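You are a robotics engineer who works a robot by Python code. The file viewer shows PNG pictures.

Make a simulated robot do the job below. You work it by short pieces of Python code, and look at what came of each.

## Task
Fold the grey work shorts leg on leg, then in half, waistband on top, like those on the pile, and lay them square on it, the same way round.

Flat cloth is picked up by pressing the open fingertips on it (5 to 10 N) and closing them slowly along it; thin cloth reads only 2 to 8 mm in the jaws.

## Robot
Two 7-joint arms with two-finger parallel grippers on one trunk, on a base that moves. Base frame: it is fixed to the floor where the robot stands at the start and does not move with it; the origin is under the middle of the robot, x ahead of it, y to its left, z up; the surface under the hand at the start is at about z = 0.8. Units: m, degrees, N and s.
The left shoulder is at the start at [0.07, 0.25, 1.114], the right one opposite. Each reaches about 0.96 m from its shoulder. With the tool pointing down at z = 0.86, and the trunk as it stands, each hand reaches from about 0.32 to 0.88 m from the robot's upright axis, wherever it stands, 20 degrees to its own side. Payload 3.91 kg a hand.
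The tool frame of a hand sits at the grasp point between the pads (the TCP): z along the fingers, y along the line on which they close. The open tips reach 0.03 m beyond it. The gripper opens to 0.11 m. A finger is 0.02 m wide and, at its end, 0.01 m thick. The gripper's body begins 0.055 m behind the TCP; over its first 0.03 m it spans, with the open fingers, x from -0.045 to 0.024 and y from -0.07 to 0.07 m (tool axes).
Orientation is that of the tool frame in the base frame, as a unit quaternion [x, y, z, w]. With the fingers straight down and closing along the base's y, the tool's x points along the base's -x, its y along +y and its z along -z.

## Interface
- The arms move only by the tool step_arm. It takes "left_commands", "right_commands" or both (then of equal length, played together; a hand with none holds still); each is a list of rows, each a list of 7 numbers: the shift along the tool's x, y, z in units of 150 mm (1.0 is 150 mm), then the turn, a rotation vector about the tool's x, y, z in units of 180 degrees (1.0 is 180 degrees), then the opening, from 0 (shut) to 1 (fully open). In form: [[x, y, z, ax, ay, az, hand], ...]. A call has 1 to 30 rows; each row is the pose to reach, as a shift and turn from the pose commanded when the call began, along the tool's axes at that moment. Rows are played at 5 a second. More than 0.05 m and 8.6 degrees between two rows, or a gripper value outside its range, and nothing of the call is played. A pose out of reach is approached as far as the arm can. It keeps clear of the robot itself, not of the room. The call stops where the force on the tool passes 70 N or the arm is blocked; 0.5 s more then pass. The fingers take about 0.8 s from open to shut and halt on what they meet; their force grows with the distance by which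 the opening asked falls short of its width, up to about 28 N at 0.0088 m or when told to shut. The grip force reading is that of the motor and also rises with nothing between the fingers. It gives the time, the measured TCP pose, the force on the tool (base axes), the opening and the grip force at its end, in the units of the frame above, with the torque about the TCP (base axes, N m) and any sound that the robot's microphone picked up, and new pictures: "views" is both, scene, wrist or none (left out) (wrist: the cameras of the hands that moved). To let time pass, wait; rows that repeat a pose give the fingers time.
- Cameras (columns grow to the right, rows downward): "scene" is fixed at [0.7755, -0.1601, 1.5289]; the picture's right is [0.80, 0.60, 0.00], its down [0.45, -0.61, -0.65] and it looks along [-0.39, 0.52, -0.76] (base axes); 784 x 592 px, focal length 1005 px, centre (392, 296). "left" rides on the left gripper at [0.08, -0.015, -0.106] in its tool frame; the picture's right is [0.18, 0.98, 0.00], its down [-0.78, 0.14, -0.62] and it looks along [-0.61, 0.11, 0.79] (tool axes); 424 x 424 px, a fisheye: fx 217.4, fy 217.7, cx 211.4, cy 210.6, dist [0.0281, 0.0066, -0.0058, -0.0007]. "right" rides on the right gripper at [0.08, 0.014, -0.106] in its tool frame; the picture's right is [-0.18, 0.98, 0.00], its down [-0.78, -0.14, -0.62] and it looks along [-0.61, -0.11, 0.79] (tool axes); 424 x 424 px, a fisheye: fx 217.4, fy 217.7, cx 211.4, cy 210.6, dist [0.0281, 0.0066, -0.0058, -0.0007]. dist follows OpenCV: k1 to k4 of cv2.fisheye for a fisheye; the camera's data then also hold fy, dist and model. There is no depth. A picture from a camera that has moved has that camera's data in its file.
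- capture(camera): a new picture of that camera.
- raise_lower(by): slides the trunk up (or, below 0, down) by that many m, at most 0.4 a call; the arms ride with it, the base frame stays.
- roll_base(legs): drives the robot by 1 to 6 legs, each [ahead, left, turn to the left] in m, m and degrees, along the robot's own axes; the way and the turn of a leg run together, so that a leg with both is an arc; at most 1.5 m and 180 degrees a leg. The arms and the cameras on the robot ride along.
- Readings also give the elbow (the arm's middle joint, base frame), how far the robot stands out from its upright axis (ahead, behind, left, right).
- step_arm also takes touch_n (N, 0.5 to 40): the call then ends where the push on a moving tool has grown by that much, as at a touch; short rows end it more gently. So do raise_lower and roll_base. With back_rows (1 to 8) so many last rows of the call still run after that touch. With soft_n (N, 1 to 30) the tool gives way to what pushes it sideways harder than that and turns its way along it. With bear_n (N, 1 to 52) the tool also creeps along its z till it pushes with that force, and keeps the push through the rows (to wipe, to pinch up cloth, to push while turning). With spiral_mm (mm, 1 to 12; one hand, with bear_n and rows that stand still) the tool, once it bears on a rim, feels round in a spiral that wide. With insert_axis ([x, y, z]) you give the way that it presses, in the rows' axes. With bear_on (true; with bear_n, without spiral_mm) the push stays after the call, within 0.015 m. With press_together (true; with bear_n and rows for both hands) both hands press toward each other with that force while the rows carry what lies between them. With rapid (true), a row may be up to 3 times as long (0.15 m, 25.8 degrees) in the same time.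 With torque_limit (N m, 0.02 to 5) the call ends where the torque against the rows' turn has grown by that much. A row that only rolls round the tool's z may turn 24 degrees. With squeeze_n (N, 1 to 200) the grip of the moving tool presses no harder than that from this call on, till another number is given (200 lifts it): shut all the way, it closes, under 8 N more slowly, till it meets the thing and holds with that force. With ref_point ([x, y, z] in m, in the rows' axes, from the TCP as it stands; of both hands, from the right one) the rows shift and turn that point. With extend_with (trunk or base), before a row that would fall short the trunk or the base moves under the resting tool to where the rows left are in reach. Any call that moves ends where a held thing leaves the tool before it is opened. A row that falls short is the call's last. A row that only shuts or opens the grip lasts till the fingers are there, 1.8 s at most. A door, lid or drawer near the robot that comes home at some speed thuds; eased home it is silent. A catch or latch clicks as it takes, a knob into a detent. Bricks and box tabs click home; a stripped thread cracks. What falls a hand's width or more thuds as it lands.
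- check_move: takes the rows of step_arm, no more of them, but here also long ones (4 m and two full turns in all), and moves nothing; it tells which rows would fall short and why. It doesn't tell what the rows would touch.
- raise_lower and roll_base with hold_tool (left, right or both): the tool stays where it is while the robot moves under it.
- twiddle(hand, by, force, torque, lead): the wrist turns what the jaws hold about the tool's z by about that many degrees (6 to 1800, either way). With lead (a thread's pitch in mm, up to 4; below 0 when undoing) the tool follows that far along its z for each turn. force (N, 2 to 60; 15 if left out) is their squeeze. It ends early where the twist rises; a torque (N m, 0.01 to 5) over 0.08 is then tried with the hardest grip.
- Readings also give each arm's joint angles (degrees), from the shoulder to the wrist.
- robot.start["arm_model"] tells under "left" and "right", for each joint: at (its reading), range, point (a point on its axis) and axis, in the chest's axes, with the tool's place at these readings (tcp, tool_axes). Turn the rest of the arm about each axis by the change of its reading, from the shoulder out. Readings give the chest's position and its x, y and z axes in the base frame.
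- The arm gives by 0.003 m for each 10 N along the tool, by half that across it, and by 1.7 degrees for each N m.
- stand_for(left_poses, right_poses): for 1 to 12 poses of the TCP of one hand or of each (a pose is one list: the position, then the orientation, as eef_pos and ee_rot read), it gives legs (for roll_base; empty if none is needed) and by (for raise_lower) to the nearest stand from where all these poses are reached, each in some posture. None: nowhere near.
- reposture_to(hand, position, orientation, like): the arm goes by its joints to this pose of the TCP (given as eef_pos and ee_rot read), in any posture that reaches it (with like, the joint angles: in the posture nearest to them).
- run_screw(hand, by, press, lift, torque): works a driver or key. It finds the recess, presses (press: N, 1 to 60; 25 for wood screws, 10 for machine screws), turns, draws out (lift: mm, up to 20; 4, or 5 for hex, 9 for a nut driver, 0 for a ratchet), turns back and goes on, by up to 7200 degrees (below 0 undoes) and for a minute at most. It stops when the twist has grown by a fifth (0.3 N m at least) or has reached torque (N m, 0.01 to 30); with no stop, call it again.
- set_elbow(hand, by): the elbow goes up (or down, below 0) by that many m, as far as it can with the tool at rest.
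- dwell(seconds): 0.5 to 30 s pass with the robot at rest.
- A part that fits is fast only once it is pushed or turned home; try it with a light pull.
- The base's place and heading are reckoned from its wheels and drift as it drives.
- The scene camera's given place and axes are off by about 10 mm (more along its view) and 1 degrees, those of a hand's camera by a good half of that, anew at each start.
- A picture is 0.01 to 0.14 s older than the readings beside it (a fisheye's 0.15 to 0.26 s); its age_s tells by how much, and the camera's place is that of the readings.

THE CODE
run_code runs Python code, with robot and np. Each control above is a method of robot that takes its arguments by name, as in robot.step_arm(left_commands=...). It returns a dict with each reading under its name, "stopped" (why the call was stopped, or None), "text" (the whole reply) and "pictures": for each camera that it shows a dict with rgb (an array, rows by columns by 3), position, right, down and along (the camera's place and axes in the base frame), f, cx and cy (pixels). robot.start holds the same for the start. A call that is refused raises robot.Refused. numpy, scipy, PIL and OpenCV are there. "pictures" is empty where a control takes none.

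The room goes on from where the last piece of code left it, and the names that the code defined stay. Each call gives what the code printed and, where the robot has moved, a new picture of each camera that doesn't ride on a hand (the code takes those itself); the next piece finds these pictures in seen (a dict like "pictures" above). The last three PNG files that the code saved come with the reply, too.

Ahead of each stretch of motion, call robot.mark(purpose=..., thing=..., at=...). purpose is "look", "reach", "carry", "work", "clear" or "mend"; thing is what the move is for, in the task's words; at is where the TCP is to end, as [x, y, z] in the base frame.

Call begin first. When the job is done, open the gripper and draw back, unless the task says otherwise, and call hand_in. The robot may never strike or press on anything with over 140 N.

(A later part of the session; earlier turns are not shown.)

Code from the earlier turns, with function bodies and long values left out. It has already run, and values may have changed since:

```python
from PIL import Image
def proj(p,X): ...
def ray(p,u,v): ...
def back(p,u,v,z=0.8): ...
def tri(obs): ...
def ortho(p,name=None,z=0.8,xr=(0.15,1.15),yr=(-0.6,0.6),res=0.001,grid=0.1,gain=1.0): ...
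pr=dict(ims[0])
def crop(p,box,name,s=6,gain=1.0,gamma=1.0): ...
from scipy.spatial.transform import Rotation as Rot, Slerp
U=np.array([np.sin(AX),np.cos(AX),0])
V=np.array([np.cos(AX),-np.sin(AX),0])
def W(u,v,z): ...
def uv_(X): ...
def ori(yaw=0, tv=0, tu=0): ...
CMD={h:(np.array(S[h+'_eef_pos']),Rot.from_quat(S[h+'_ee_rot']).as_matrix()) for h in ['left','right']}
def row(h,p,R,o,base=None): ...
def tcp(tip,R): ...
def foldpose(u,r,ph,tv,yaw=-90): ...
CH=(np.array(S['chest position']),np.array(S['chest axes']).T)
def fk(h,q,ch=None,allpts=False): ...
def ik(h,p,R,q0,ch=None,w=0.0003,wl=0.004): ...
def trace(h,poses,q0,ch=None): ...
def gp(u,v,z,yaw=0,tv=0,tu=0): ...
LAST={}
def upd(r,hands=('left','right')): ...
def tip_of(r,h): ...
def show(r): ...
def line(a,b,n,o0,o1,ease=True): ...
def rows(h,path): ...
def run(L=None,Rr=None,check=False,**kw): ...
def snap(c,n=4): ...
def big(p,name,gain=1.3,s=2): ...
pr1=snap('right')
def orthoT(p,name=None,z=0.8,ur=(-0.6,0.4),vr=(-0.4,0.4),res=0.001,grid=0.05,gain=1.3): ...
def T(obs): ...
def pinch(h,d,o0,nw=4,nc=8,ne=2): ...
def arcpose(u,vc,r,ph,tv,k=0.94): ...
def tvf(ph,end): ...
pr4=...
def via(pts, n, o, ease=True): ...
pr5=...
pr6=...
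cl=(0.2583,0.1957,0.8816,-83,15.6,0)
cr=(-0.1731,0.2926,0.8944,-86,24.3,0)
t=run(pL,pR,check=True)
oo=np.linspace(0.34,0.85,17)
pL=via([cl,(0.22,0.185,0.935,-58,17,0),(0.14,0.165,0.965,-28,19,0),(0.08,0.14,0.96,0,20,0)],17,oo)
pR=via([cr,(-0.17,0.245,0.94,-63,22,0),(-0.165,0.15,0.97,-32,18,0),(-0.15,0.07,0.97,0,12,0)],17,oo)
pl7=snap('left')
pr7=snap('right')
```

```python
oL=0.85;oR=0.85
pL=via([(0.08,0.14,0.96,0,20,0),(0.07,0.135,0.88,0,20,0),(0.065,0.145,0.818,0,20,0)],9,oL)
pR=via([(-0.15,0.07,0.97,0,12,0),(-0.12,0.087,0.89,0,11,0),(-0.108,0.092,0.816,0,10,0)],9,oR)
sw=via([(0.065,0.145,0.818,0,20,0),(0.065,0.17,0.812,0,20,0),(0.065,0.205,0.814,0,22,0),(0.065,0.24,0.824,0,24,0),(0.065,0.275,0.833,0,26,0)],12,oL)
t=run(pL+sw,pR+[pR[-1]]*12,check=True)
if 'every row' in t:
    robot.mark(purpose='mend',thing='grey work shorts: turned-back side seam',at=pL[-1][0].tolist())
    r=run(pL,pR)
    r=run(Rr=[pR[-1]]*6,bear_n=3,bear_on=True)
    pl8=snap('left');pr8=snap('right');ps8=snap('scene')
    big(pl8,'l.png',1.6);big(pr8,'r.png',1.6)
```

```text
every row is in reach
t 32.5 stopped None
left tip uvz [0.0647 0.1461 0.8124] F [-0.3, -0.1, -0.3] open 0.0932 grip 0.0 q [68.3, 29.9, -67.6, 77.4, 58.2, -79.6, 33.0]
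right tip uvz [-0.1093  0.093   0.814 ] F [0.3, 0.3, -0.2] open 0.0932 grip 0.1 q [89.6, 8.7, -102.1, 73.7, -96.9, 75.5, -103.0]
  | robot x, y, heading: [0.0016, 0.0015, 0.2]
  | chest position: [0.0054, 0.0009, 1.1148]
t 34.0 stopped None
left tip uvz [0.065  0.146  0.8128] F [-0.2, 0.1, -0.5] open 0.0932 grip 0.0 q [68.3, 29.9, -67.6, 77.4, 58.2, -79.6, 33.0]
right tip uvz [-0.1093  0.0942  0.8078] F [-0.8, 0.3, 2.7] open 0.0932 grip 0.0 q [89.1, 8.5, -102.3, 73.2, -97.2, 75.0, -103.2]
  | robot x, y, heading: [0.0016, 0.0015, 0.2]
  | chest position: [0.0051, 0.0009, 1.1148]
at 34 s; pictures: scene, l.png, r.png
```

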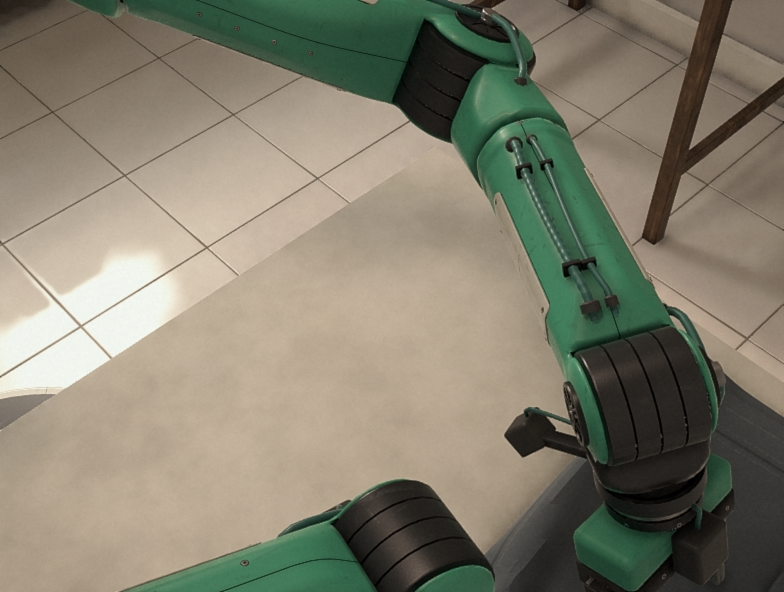

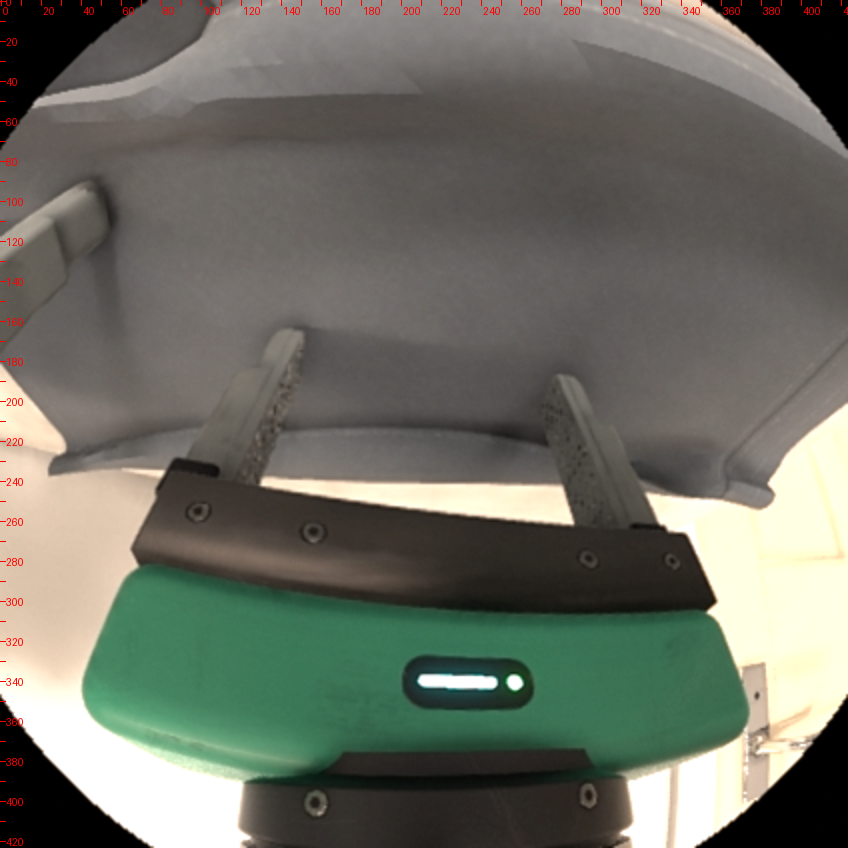

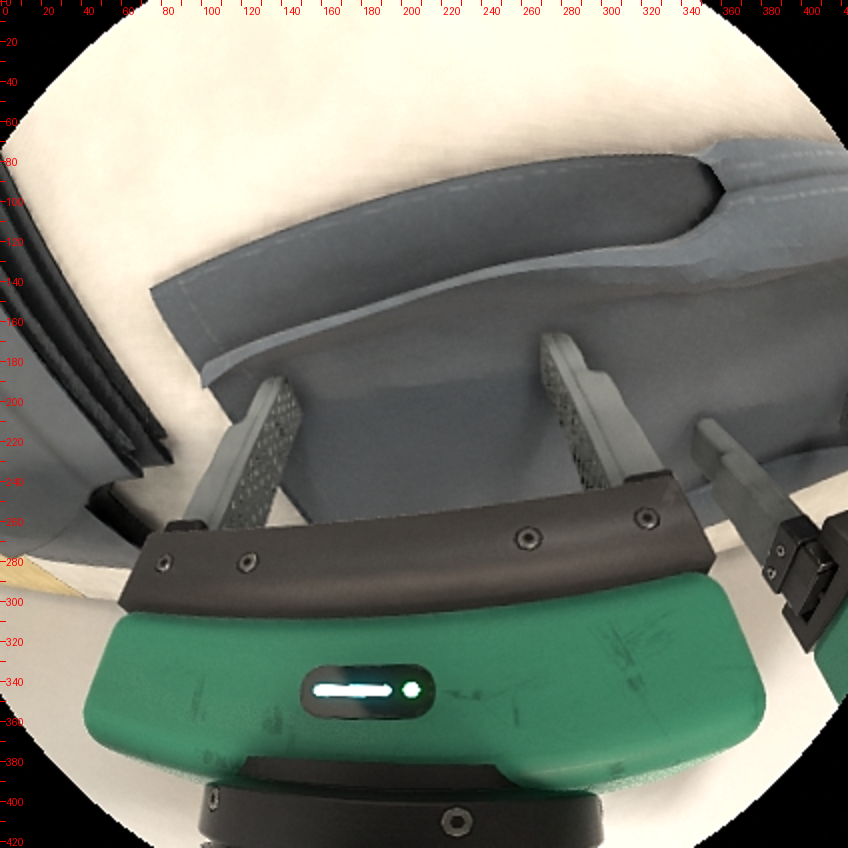

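```python
upd(r,['left'])
sw=via([(0.065,0.146,0.8125,0,20,0),(0.065,0.175,0.8095,0,20,0),(0.065,0.208,0.812,0,22,0),(0.065,0.242,0.821,0,24,0),(0.065,0.278,0.832,0,26,0)],13,oL)
robot.mark(purpose='mend',thing='grey work shorts: brush the side seam flat',at=sw[-1][0].tolist())
r=run(sw)
pl9=snap('left');pr9=snap('right');ps9=snap('scene')
big(pl9,'l.png',1.6);big(pr9,'r.png',1.6)
```

```text
t 37.2 stopped None
left tip uvz [0.0656 0.2783 0.8313] F [-0.2, -0.2, -0.5] open 0.0932 grip 0.0 q [75.3, 12.7, -64.9, 41.6, 57.1, -68.0, 16.6]
right tip uvz [-0.1094  0.0942  0.8079] F [-0.4, 0.4, 2.4] open 0.0932 grip 0.0 q [89.1, 8.5, -102.3, 73.2, -97.2, 75.1, -103.2]
  | robot x, y, heading: [0.0016, 0.0015, 0.2]
  | chest position: [0.0054, 0.0006, 1.1148]
at 37 s; pictures: scene, l.png, r.png
```

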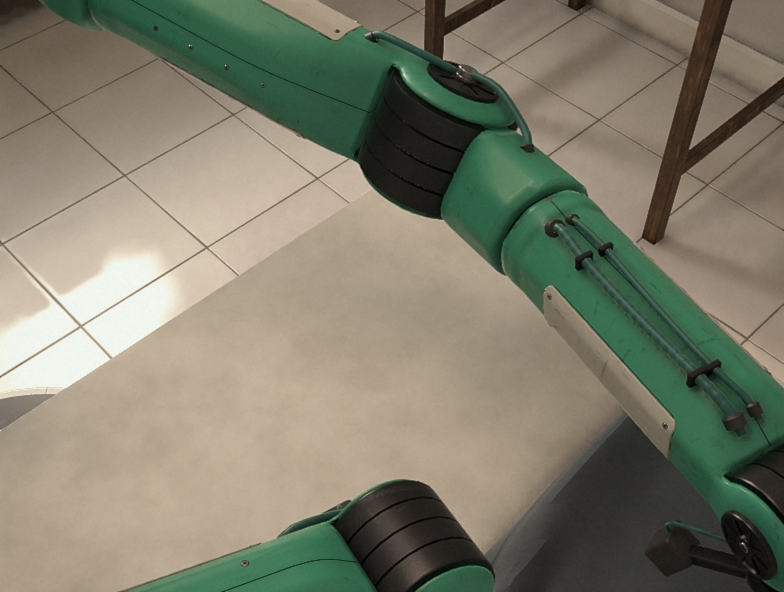

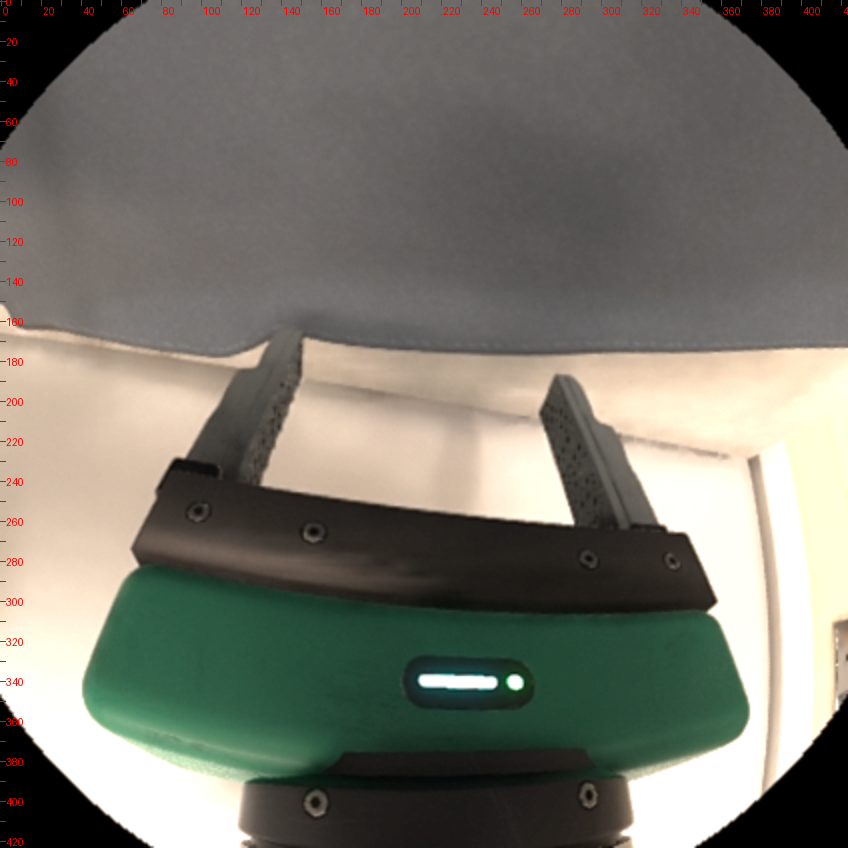

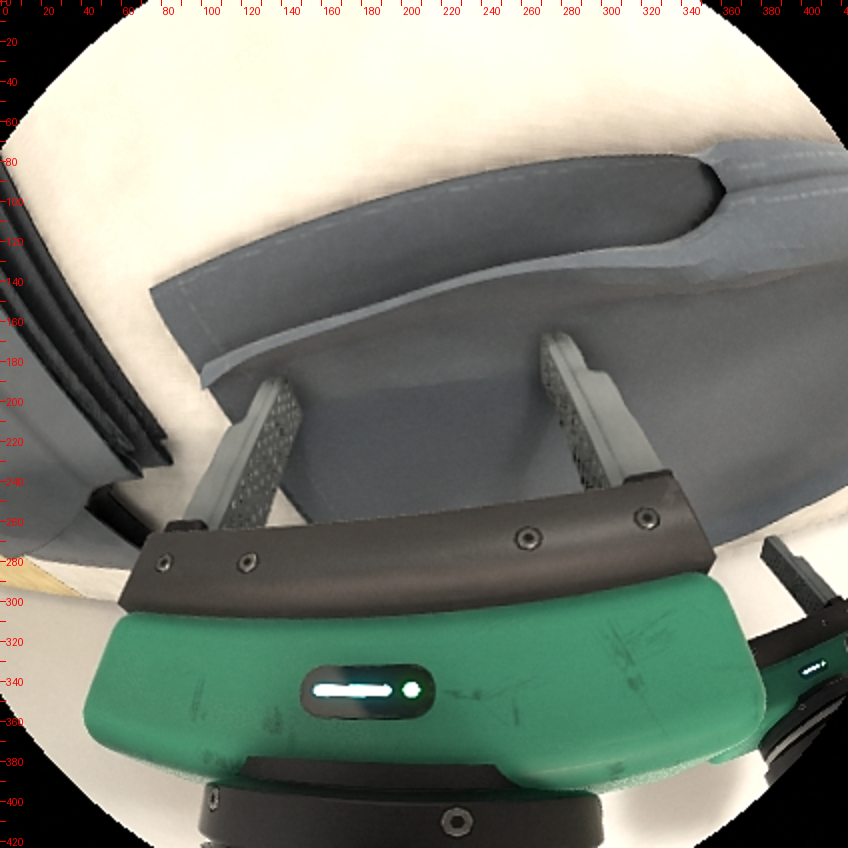

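```python
print('upper edge',[uv_(back(pl9,*uv,0.825)).round(3)[:2] for uv in [(10,163),(60,172),(110,177),(150,167),(200,174),(280,176),(350,175),(420,173)]])
print('inseam lower',uv_(back(pr9,75,144,0.805)),'upper',uv_(back(pr9,101,187,0.818)),'crotch',uv_(back(pr9,362,95,0.825)))
upd(r,['right'])
p,R=CMD['right']
dr=[(p-V*0.024*s,R,oR) for s in np.linspace(0.125,1,8)]
robot.mark(purpose='mend',thing='grey work shorts: draw the upper leg onto the lower',at=dr[-1][0].tolist())
r=run(Rr=dr,bear_n=2.5)
pl10=snap('left');pr10=snap('right');ps10=snap('scene')
big(pl10,'l.png',1.6);big(pr10,'r.png',1.6)
a=orthoT(pr9,None,z=0.812,ur=(-0.25,0.1),vr=(-0.05,0.2),res=0.0005,gain=1.9);b=orthoT(pr10,None,z=0.812,ur=(-0.25,0.1),vr=(-0.05,0.2),res=0.0005,gain=1.9)
Image.fromarray(np.vstack([np.array(a),np.array(b)])).save('c1.png')
```

```text
upper edge [array([-0.133,  0.294]), array([-0.07 ,  0.301]), array([-0.018,  0.299]), array([0.019, 0.278]), array([0.056, 0.277]), array([0.113, 0.263]), array([0.163, 0.243]), array([0.224, 0.215])]
inseam lower [-0.1953  0.0371  0.805 ] upper [-0.185   0.0691  0.818 ] crotch [-0.0171  0.0292  0.825 ]
t 39.2 stopped None
left tip uvz [0.0653 0.2784 0.8315] F [-0.2, -0.2, -0.5] open 0.0932 grip 0.0 q [75.3, 12.7, -64.9, 41.7, 57.1, -68.0, 16.6]
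right tip uvz [-0.1089  0.0709  0.8076] F [2.6, 0.2, 4.0] open 0.0932 grip 0.1 q [89.5, 9.4, -102.7, 78.2, -98.2, 75.3, -98.9]
  | robot x, y, heading: [0.0016, 0.0015, 0.2]
  | chest position: [0.0055, 0.0005, 1.1148]
at 39 s; pictures: scene, l.png, r.png, c1.png
```

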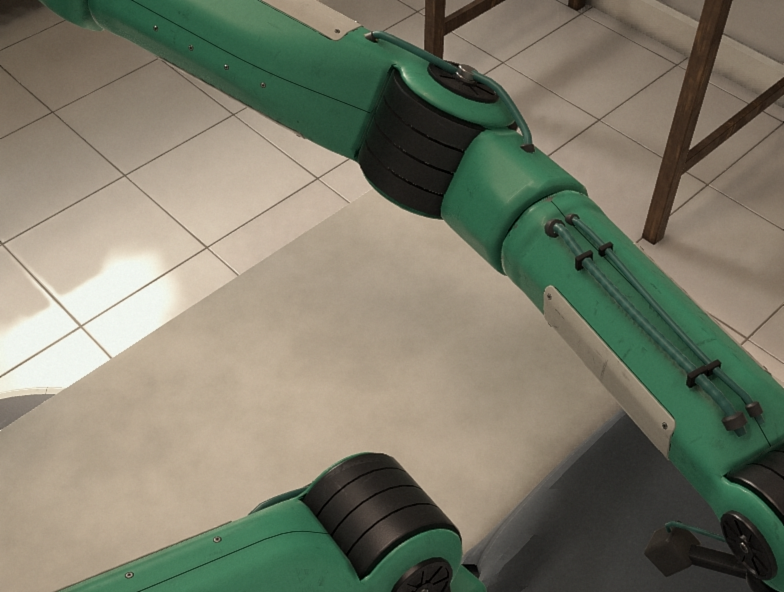

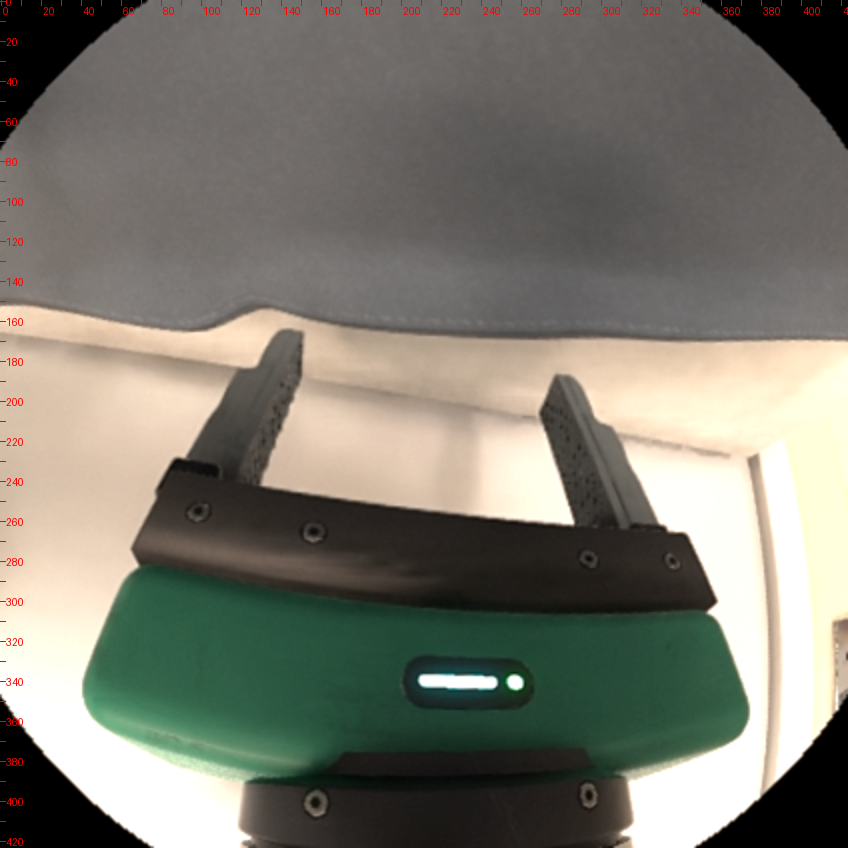

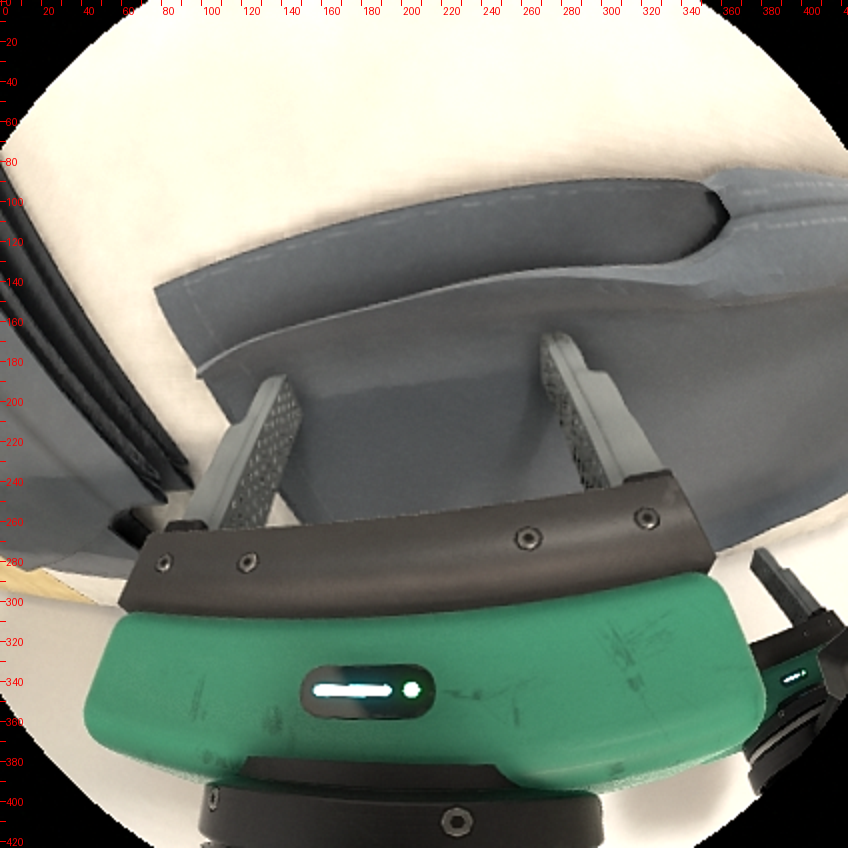

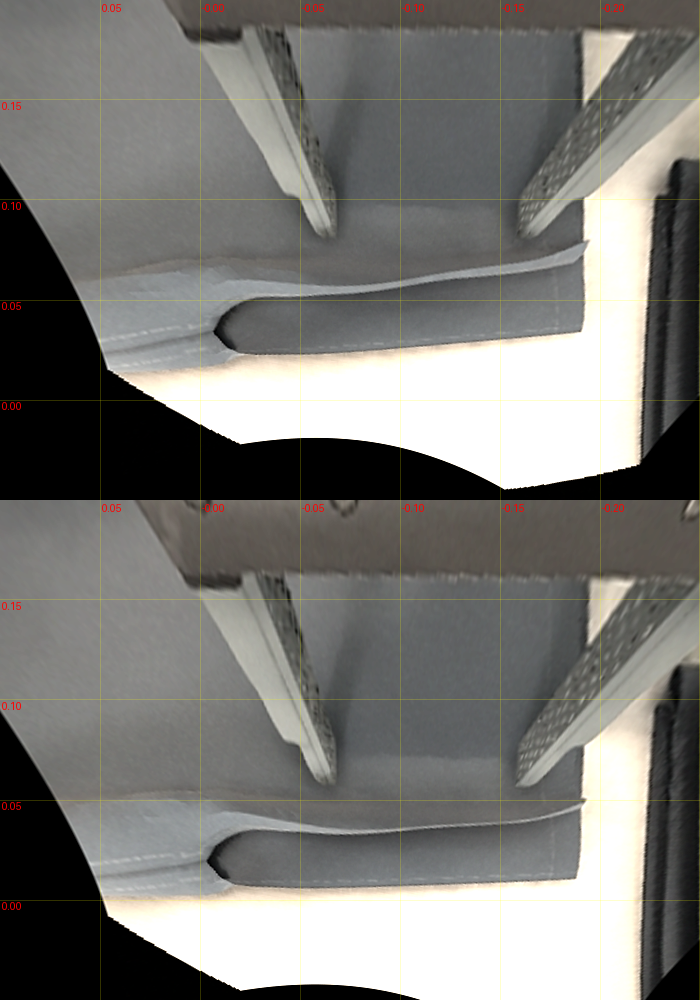

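```python
upd(r)
pL=via([(0.065,0.278,0.8315,0,26,0),(0.06,0.265,0.875,0,23,0),(0.05,0.235,0.92,0,20,0)],8,oL)
pR=via([(-0.109,0.071,0.8076,0,10,0),(-0.109,0.068,0.87,0,10,0),(-0.10,0.05,0.94,0,10,0)],8,oR)
t=run(pL,pR,check=True)
if 'every row' in t:
    robot.mark(purpose='reach',thing='grey work shorts, half line',at=pL[-1][0].tolist())
    r=run(pL,pR);upd(r)
    pl11=snap('left');pr11=snap('right');ps11=snap('scene')
    big(pl11,'l.png',1.6);big(pr11,'r.png',1.6)
    a=orthoT(pl11,None,z=0.815,ur=(-0.3,0.35),vr=(-0.05,0.37),res=0.0006,gain=1.9);b=orthoT(pr11,None,z=0.815,ur=(-0.3,0.35),vr=(-0.05,0.37),res=0.0006,gain=1.9)
    Image.fromarray(np.vstack([np.array(a),np.array(b)])).save('c1.png')
```

```text
every row is in reach
t 42.0 stopped None
left tip uvz [0.0495 0.2349 0.92  ] F [0.0, 0.1, -0.3] open 0.0932 grip 0.1 q [80.4, 16.9, -64.5, 54.1, 61.0, -83.4, 22.9]
right tip uvz [-0.0998  0.0489  0.9384] F [0.4, 0.4, -0.2] open 0.0932 grip 0.0 q [99.2, 9.9, -96.1, 82.2, -90.4, 85.1, -97.8]
  | robot x, y, heading: [0.0016, 0.0015, 0.2]
  | chest position: [0.0056, 0.0007, 1.1142]
at 42 s; pictures: scene, l.png, r.png, c1.png
```

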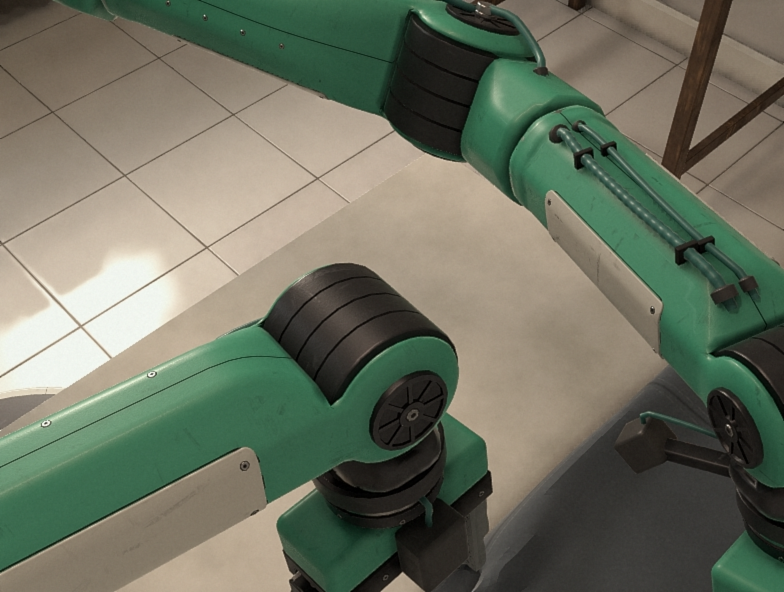

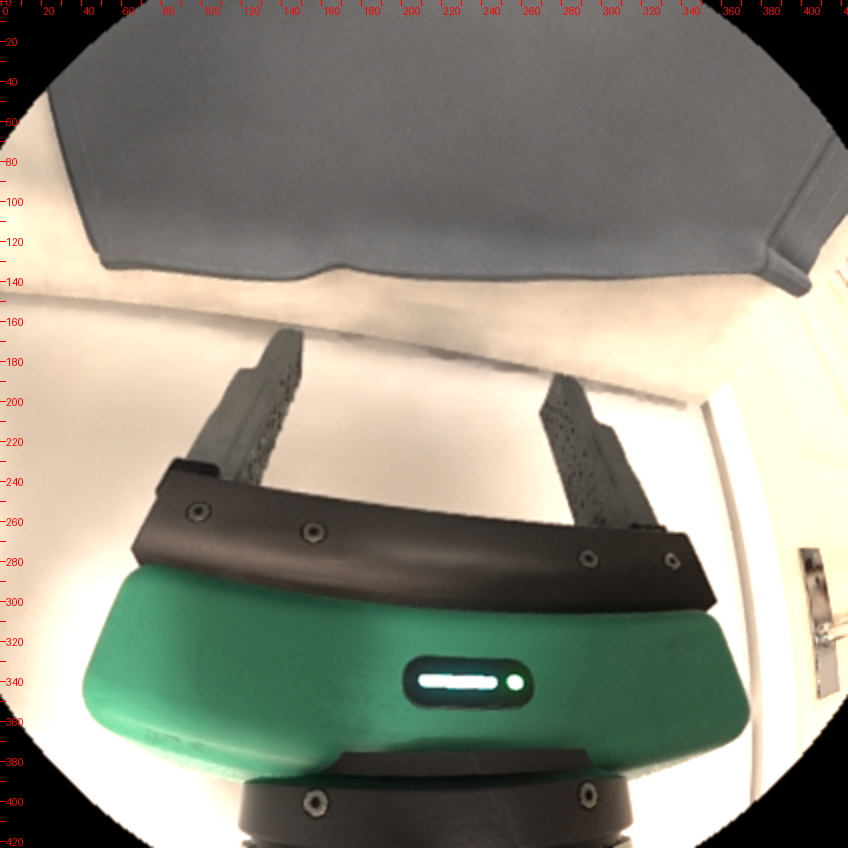

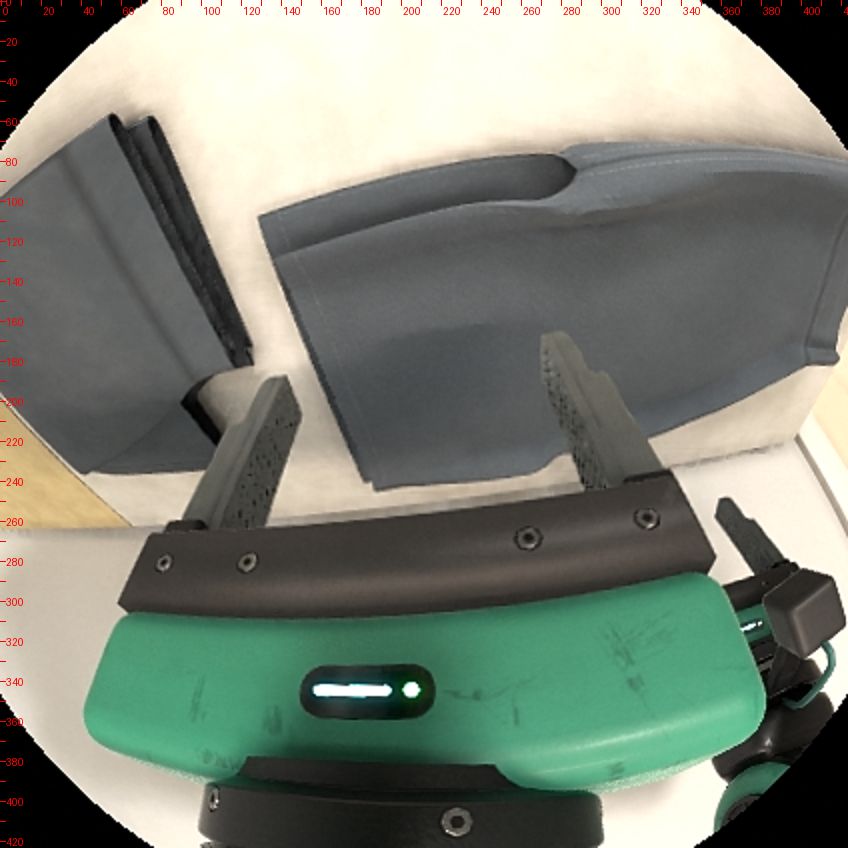

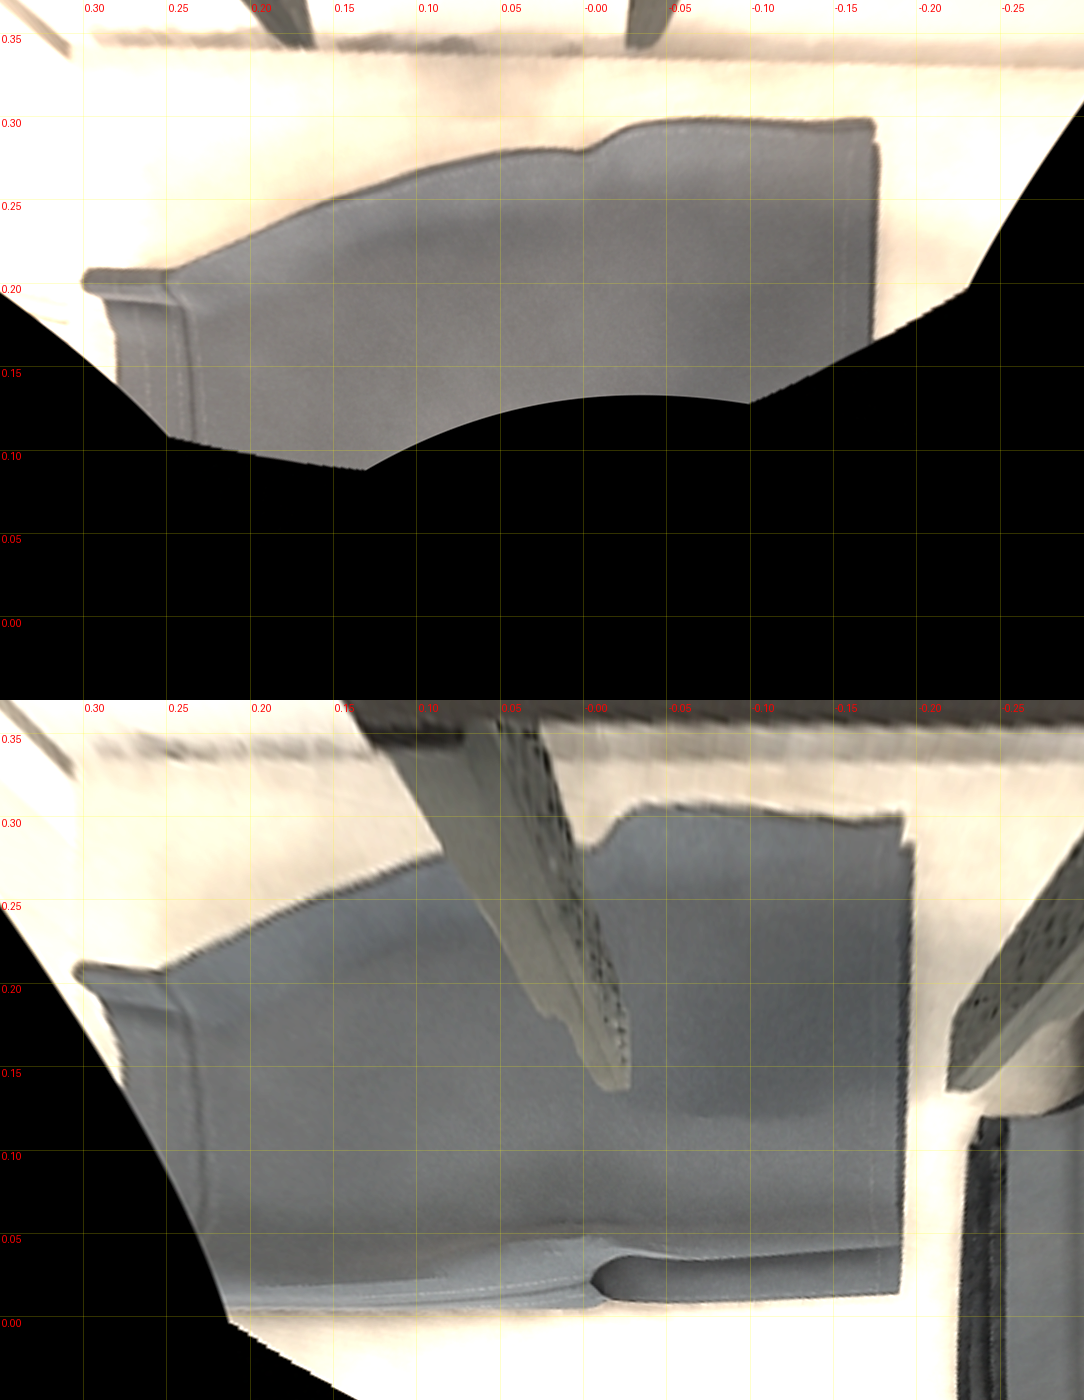

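```python
print('waist corner',T([(pl11,402,146),(pr11,418,179)]),T([(pl11,402,146),(pl7,343,166)]))
UF=0.03
for tl,tr,vl,vr_ in [(20,10,0.228,0.055),(20,20,0.228,0.055),(15,25,0.228,0.055),(15,15,0.23,0.05),(15,30,0.23,0.05)]:
    print(tl,tr,vl,vr_)
    Lh=[(*gp(UF,vl,0.87,0,tl),0.8),(*gp(UF,vl,0.808,0,tl),0.8),(*gp(UF,vl,0.95,0,tl),0.0),(*gp(UF-0.05,vl-0.03,1.12,0,tl),0.0)]
    Rh=[(*gp(UF,vr_,0.87,0,tr),0.8),(*gp(UF,vr_,0.808,0,tr),0.8),(*gp(UF,vr_,0.95,0,tr),0.0),(*gp(UF-0.05,vr_-0.03,1.12,0,tr),0.0)]
    run(Lh,Rh,check=True)
```

```text
waist corner (array([0.2988, 0.203 , 0.8162]), array([0.0005, 0.0005])) (array([0.2996, 0.2037, 0.8159]), array([0.0008, 0.0008]))
20 10 0.228 0.055
left hand would fall short: row 2 (row 2: the arm would meet the other arm; short by 0.053 m and 0.0 degrees; another posture of the arm reaches the last pose; with extend_with the robot looks for a place from which the rows are in reach)
right hand would fall short: row 1, 2 (row 1: the arm would meet the other arm; short by 0.025 m and 0.0 degrees; another posture of the arm reaches the last pose; with extend_with the robot looks for a place from which the rows are in reach)
20 20 0.228 0.055
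right hand would fall short: row 3, 4 (row 3: the arm would meet the other arm; short by 0.028 m and 0.0 degrees; another posture of the arm reaches the last pose; with extend_with the robot looks for a place from which the rows are in reach)
15 25 0.228 0.055
every row is in reach
15 15 0.23 0.05
left hand would fall short: row 2 (row 2: the arm would meet the other arm; short by 0.041 m and 0.0 degrees; another posture of the arm reaches the last pose; with extend_with the robot looks for a place from which the rows are in reach)
right hand would fall short: row 1, 2 (row 1: the arm would meet the other arm; short by 0.021 m and 1.0 degrees; another posture of the arm reaches the last pose; with extend_with the robot looks for a place from which the rows are in reach)
15 30 0.23 0.05
every row is in reach
at 42 s; pictures: scene
```

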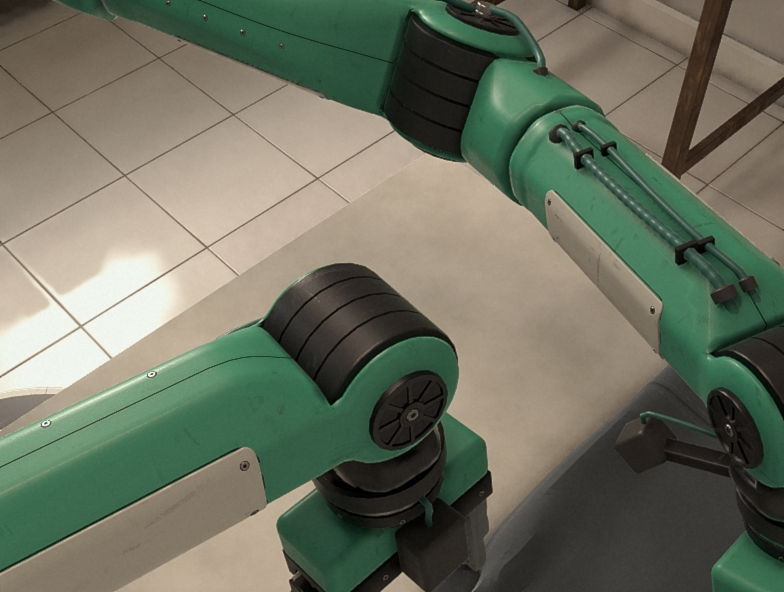

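```python
r=LAST['r']
qL=r['left_joint angles'];qR=r['right_joint angles']
def chest(du,dv,turn):
    Rz=Rot.from_euler('z',np.radians(turn)).as_matrix()
    return (CH[0]+du*U+dv*V,Rz@CH[1])
for du,dv,turn in [(-0.27,-0.05,0),(-0.33,-0.05,0),(-0.25,-0.05,-10),(-0.2,-0.05,-20)]:
    ch=chest(du,dv,turn);print('base',du,dv,turn)
    trace('left',[gp(-0.22,0.155,1.03,0,15,0),gp(-0.36,0.155,0.95,0,15,25),gp(-0.475,0.155,0.855,0,15,45),gp(-0.53,0.155,0.9,0,15,45)],qL,ch)
    trace('right',[gp(-0.22,-0.02,1.03,0,25,0),gp(-0.36,-0.02,0.95,0,25,25),gp(-0.475,-0.02,0.855,0,25,45),gp(-0.53,-0.02,0.9,0,25,45)],qR,ch)
def pq(P_): return P_[0].tolist()+Rot.from_matrix(P_[1]).as_quat().tolist()
print(robot.stand_for(left_poses=[pq(gp(-0.22,0.155,1.03,0,15,0)),pq(gp(-0.475,0.155,0.855,0,15,45))],right_poses=[pq(gp(-0.22,-0.02,1.03,0,25,0)),pq(gp(-0.475,-0.02,0.855,0,25,45))])['text'])
orthoT(pr,'c1.png',z=0.8,ur=(-1.3,-0.2),vr=(-0.4,0.4),res=0.001,gain=1.2)
```

```text
base -0.27 -0.05 0
[ 96.  18. -78.  52.  80. -90.  23.] err 0.000 elbow [0.36 0.1  1.16]
[ 96.  -3. -99.  46.  72. -91.  36.] err 0.000 elbow [ 0.37 -0.05  1.15]
[ 80. -23. -90.  28.  38. -95.  34.] err 0.020 elbow [ 0.33 -0.18  1.05]
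[ 84. -23. -90.  35.  42. -97.  36.] err 0.038 elbow [ 0.33 -0.18  1.08]
[108. -12. -97.  63. -94.  86. -95.] err 0.000 elbow [ 0.34 -0.4   1.23]
[  96.   21.  -95.  104. -114.   65.  -75.] err 0.000 elbow [ 0.35 -0.63  1.15]
[  72.   46.  -87.  116. -133.   42.  -76.] err 0.000 elbow [ 0.25 -0.78  1.02]
[  74.   55.  -83.  121. -122.   43.  -85.] err 0.000 elbow [ 0.21 -0.82  1.05]
base -0.33 -0.05 0
[ 95.  22. -77.  49.  80. -90.  17.] err 0.000 elbow [0.34 0.06 1.15]
[ 96.   4. -99.  52.  72. -90.  34.] err 0.000 elbow [ 0.36 -0.06  1.16]
[ 80. -23. -90.  21.  38. -94.  29.] err 0.002 elbow [ 0.32 -0.24  1.05]
[ 84. -23. -90.  28.  41. -98.  32.] err 0.017 elbow [ 0.32 -0.24  1.08]
[ 103.  -23.  -90.   46. -102.   89. -101.] err 0.001 elbow [ 0.32 -0.39  1.2 ]
[  93.   13.  -91.   96. -116.   68.  -76.] err 0.000 elbow [ 0.36 -0.64  1.13]
[  70.   37.  -85.  112. -136.   47.  -73.] err 0.000 elbow [ 0.28 -0.79  1.  ]
[  73.   46.  -81.  118. -128.   48.  -79.] err 0.000 elbow [ 0.25 -0.84  1.03]
base -0.25 -0.05 -10
[ 97.  34. -82.  66.  82. -91.  32.] err 0.000 elbow [0.39 0.14 1.16]
[ 100.   11. -105.   61.   77.  -92.   45.] err 0.000 elbow [ 0.42 -0.01  1.18]
[  84.  -19. -104.   23.   56.  -98.   37.] err 0.000 elbow [ 0.36 -0.21  1.07]
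[  85.  -23.  -90.   21.   42. -101.   34.] err 0.011 elbow [ 0.34 -0.24  1.08]
[ 107.  -23.  -93.   56.  -96.   86. -102.] err 0.000 elbow [ 0.3  -0.39  1.22]
[  94.   12.  -92.   97. -112.   64.  -82.] err 0.000 elbow [ 0.31 -0.62  1.14]
[  74.   36.  -88.  109. -126.   40.  -85.] err 0.000 elbow [ 0.22 -0.76  1.02]
[  77.   44.  -86.  113. -115.   41.  -93.] err 0.000 elbow [ 0.18 -0.8   1.05]
base -0.2 -0.05 -20
[ 98.  46. -84.  78.  83. -92.  41.] err 0.000 elbow [0.43 0.19 1.16]
[ 103.   21. -108.   69.   80.  -94.   54.] err 0.000 elbow [0.46 0.01 1.19]
[  88.   -8. -114.   36.   69. -101.   47.] err 0.000 elbow [ 0.41 -0.18  1.09]
[  86.  -23. -103.    9.   56. -101.   33.] err 0.000 elbow [ 0.35 -0.26  1.08]
[ 106.  -23.  -90.   63.  -98.   82. -104.] err 0.012 elbow [ 0.28 -0.4   1.21]
[  93.    6.  -91.   94. -109.   62.  -91.] err 0.000 elbow [ 0.26 -0.61  1.13]
[  76.   29.  -90.  103. -114.   37. -100.] err 0.000 elbow [ 0.16 -0.73  1.02]
[  79.   36.  -87.  106. -103.   39. -108.] err 0.000 elbow [ 0.13 -0.76  1.05]
legs: [[0.225, 0.0, 0.0], [0.0, 0.0, -30.0]]
by: 0.0
at 42 s; pictures: scene, c1.png
```

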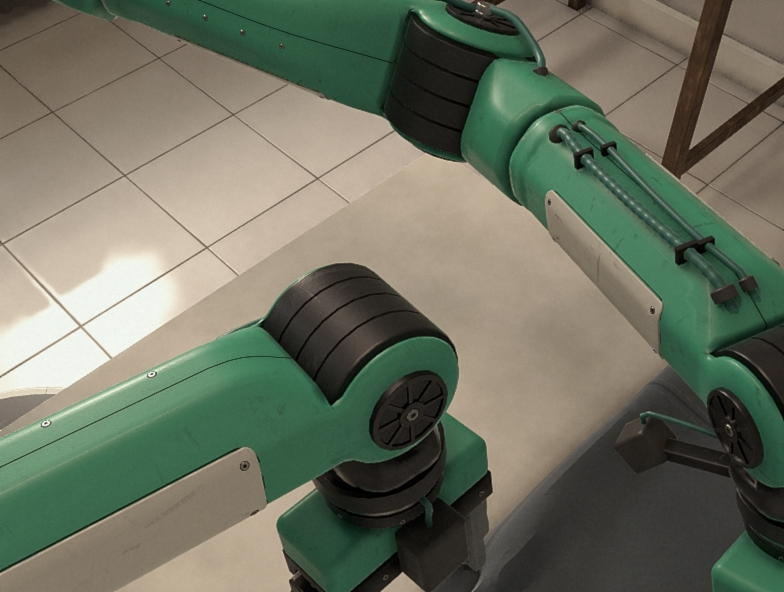

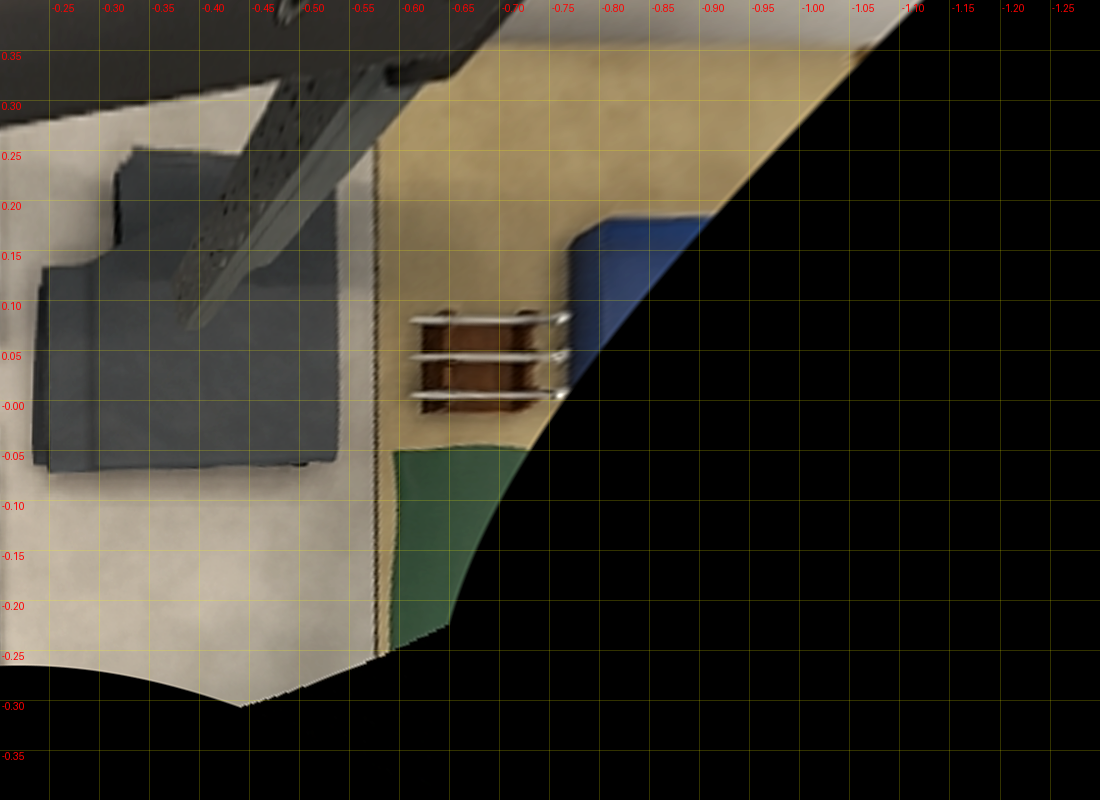

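```python
def test(du,tl,tr,tu,vl=0.228,vr_=0.055,dv=-0.07):
    seq=lambda v,t:[gp(UF,v,0.87,0,t),gp(UF,v,0.808,0,t),gp(UF,v+dv/2,0.92,0,t),gp(UF,v+dv,1.0,0,t),gp(-0.35-du,v+dv,0.95,0,t,tu*0.35),gp(-0.42-du,v+dv,0.90,0,t,tu*0.7),gp(-0.475-du,v+dv,0.853,0,t,tu),gp(-0.51-du,v+dv,0.89,0,t,tu),gp(-0.51-du,v+dv,0.98,0,t,tu*0.5)]
    print('---',du,tl,tr,tu)
    run([(*x,0.0) for x in seq(vl,tl)],[(*x,0.0) for x in seq(vr_,tr)],check=True)
for a in [(-0.30,15,25,35),(-0.33,15,25,35),(-0.33,15,30,35),(-0.36,15,25,35),(-0.33,15,25,45)]: test(*a)
```

```text
--- -0.3 15 25 35
every row is in reach
--- -0.33 15 25 35
every row is in reach
--- -0.33 15 30 35
every row is in reach
--- -0.36 15 25 35
every row is in reach
--- -0.33 15 25 45
every row is in reach
at 42 s; pictures: scene
```

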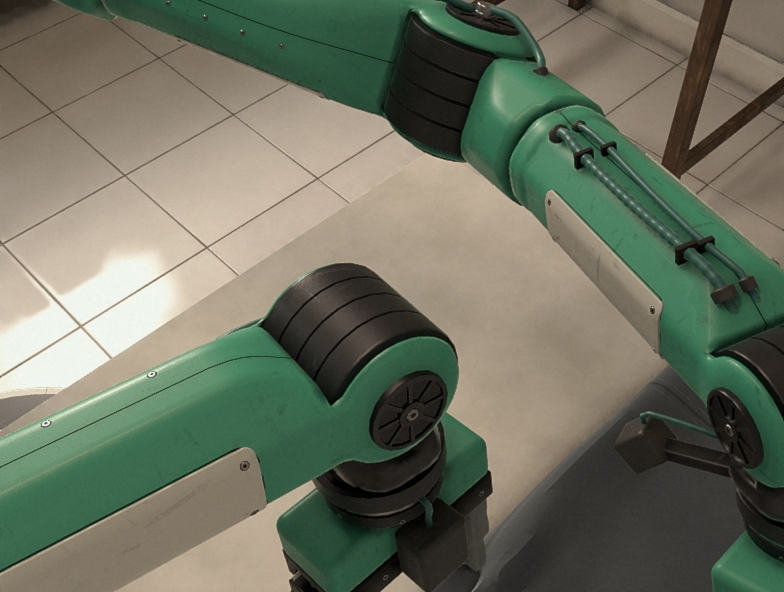

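```python
o2=0.085/0.11
VL,VR=0.228,0.057
pL=via([(0.0495,0.235,0.92,0,20,0),(0.04,0.235,0.89,0,16,0),(0.031,0.231,0.855,0,15,0),(UF,VL,0.811,0,15,0)],13,np.linspace(oL,o2,13))
pR=via([(-0.0998,0.049,0.938,0,10,0),(-0.035,0.048,0.905,0,21,0),(0.024,0.053,0.862,0,25,0),(UF,VR,0.814,0,25,0)],13,np.linspace(oR,o2,13))
t=run(pL,pR,check=True)
if 'every row' in t:
    robot.mark(purpose='reach',thing='grey work shorts, half line',at=pL[-1][0].tolist())
    r=run(pL,pR)
    pl12=snap('left');pr12=snap('right');ps12=snap('scene')
    big(pl12,'l.png',1.6);big(pr12,'r.png',1.6)
```

```text
every row is in reach
t 46.1 stopped None
left tip uvz [0.0308 0.2276 0.8109] F [-0.2, -0.1, -0.2] open 0.0842 grip 0.3 q [78.6, 14.1, -78.3, 47.3, 69.8, -75.0, 23.0]
right tip uvz [0.029  0.0575 0.8134] F [0.3, 1.0, -0.6] open 0.0842 grip 0.1 q [90.4, -10.5, -106.9, 65.2, -109.1, 74.0, -88.3]
  | robot x, y, heading: [0.0016, 0.0015, 0.2]
  | chest position: [0.0057, 0.0011, 1.1128]
at 46 s; pictures: scene, l.png, r.png
```

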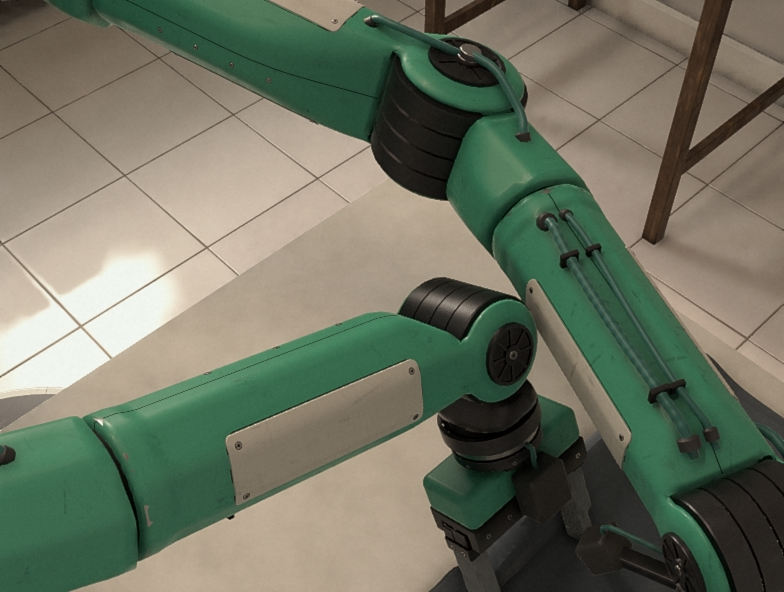

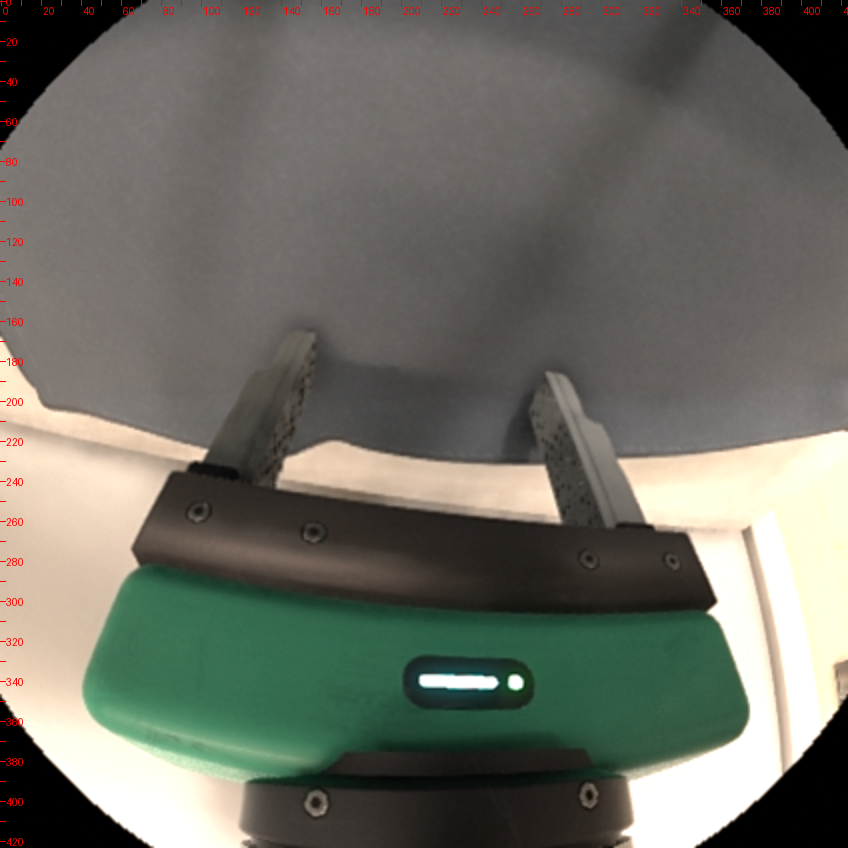

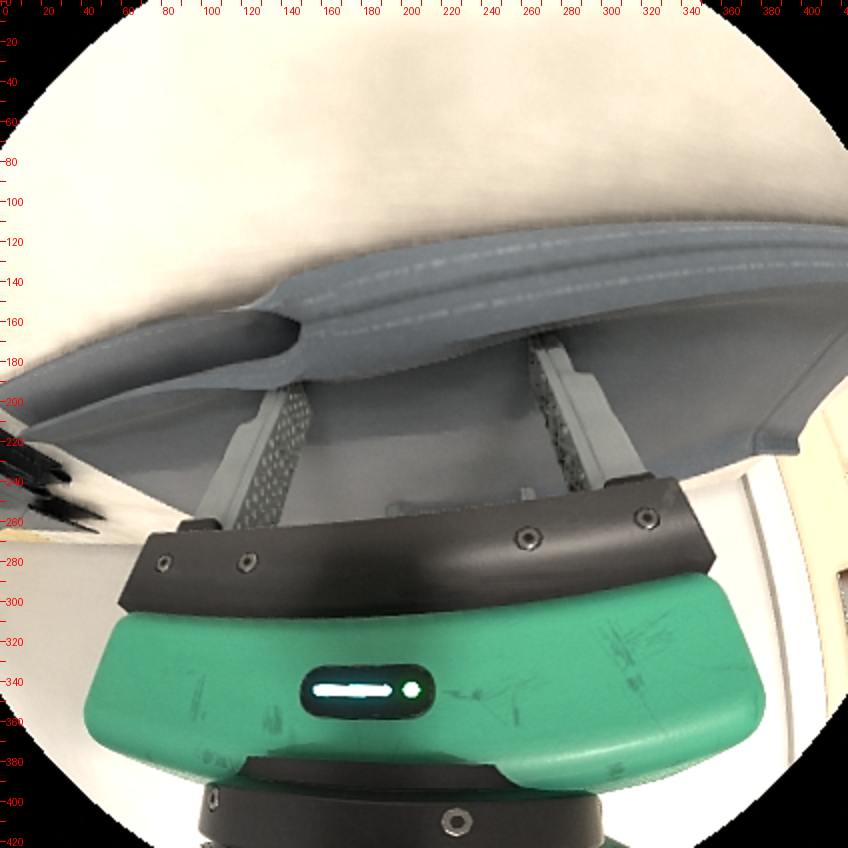

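```python
upd(r)
robot.mark(purpose='work',thing='grey work shorts: pinch the half line',at=CMD['left'][0].tolist())
r=run(pinch('left',0*V,o2,5,13,2),pinch('right',0*V,o2,5,13,2),bear_n=7)
pl13=snap('left');pr13=snap('right');ps13=snap('scene')
big(pl13,'l.png',1.6);big(pr13,'r.png',1.6)
```

```text
t 52.5 stopped None
left tip uvz [0.0307 0.2301 0.806 ] F [-0.7, 1.4, 7.3] open 0.0111 grip 28.5 q [78.1, 13.5, -78.0, 46.3, 69.0, -74.1, 22.7]
right tip uvz [0.0294 0.0617 0.8096] F [1.3, 2.3, 7.5] open 0.0119 grip 27.1 q [89.8, -10.6, -107.2, 64.1, -109.4, 73.1, -89.1]
  | robot x, y, heading: [0.0016, 0.0015, 0.2]
  | chest position: [0.0038, 0.0011, 1.1128]
at 53 s; pictures: scene, l.png, r.png
```

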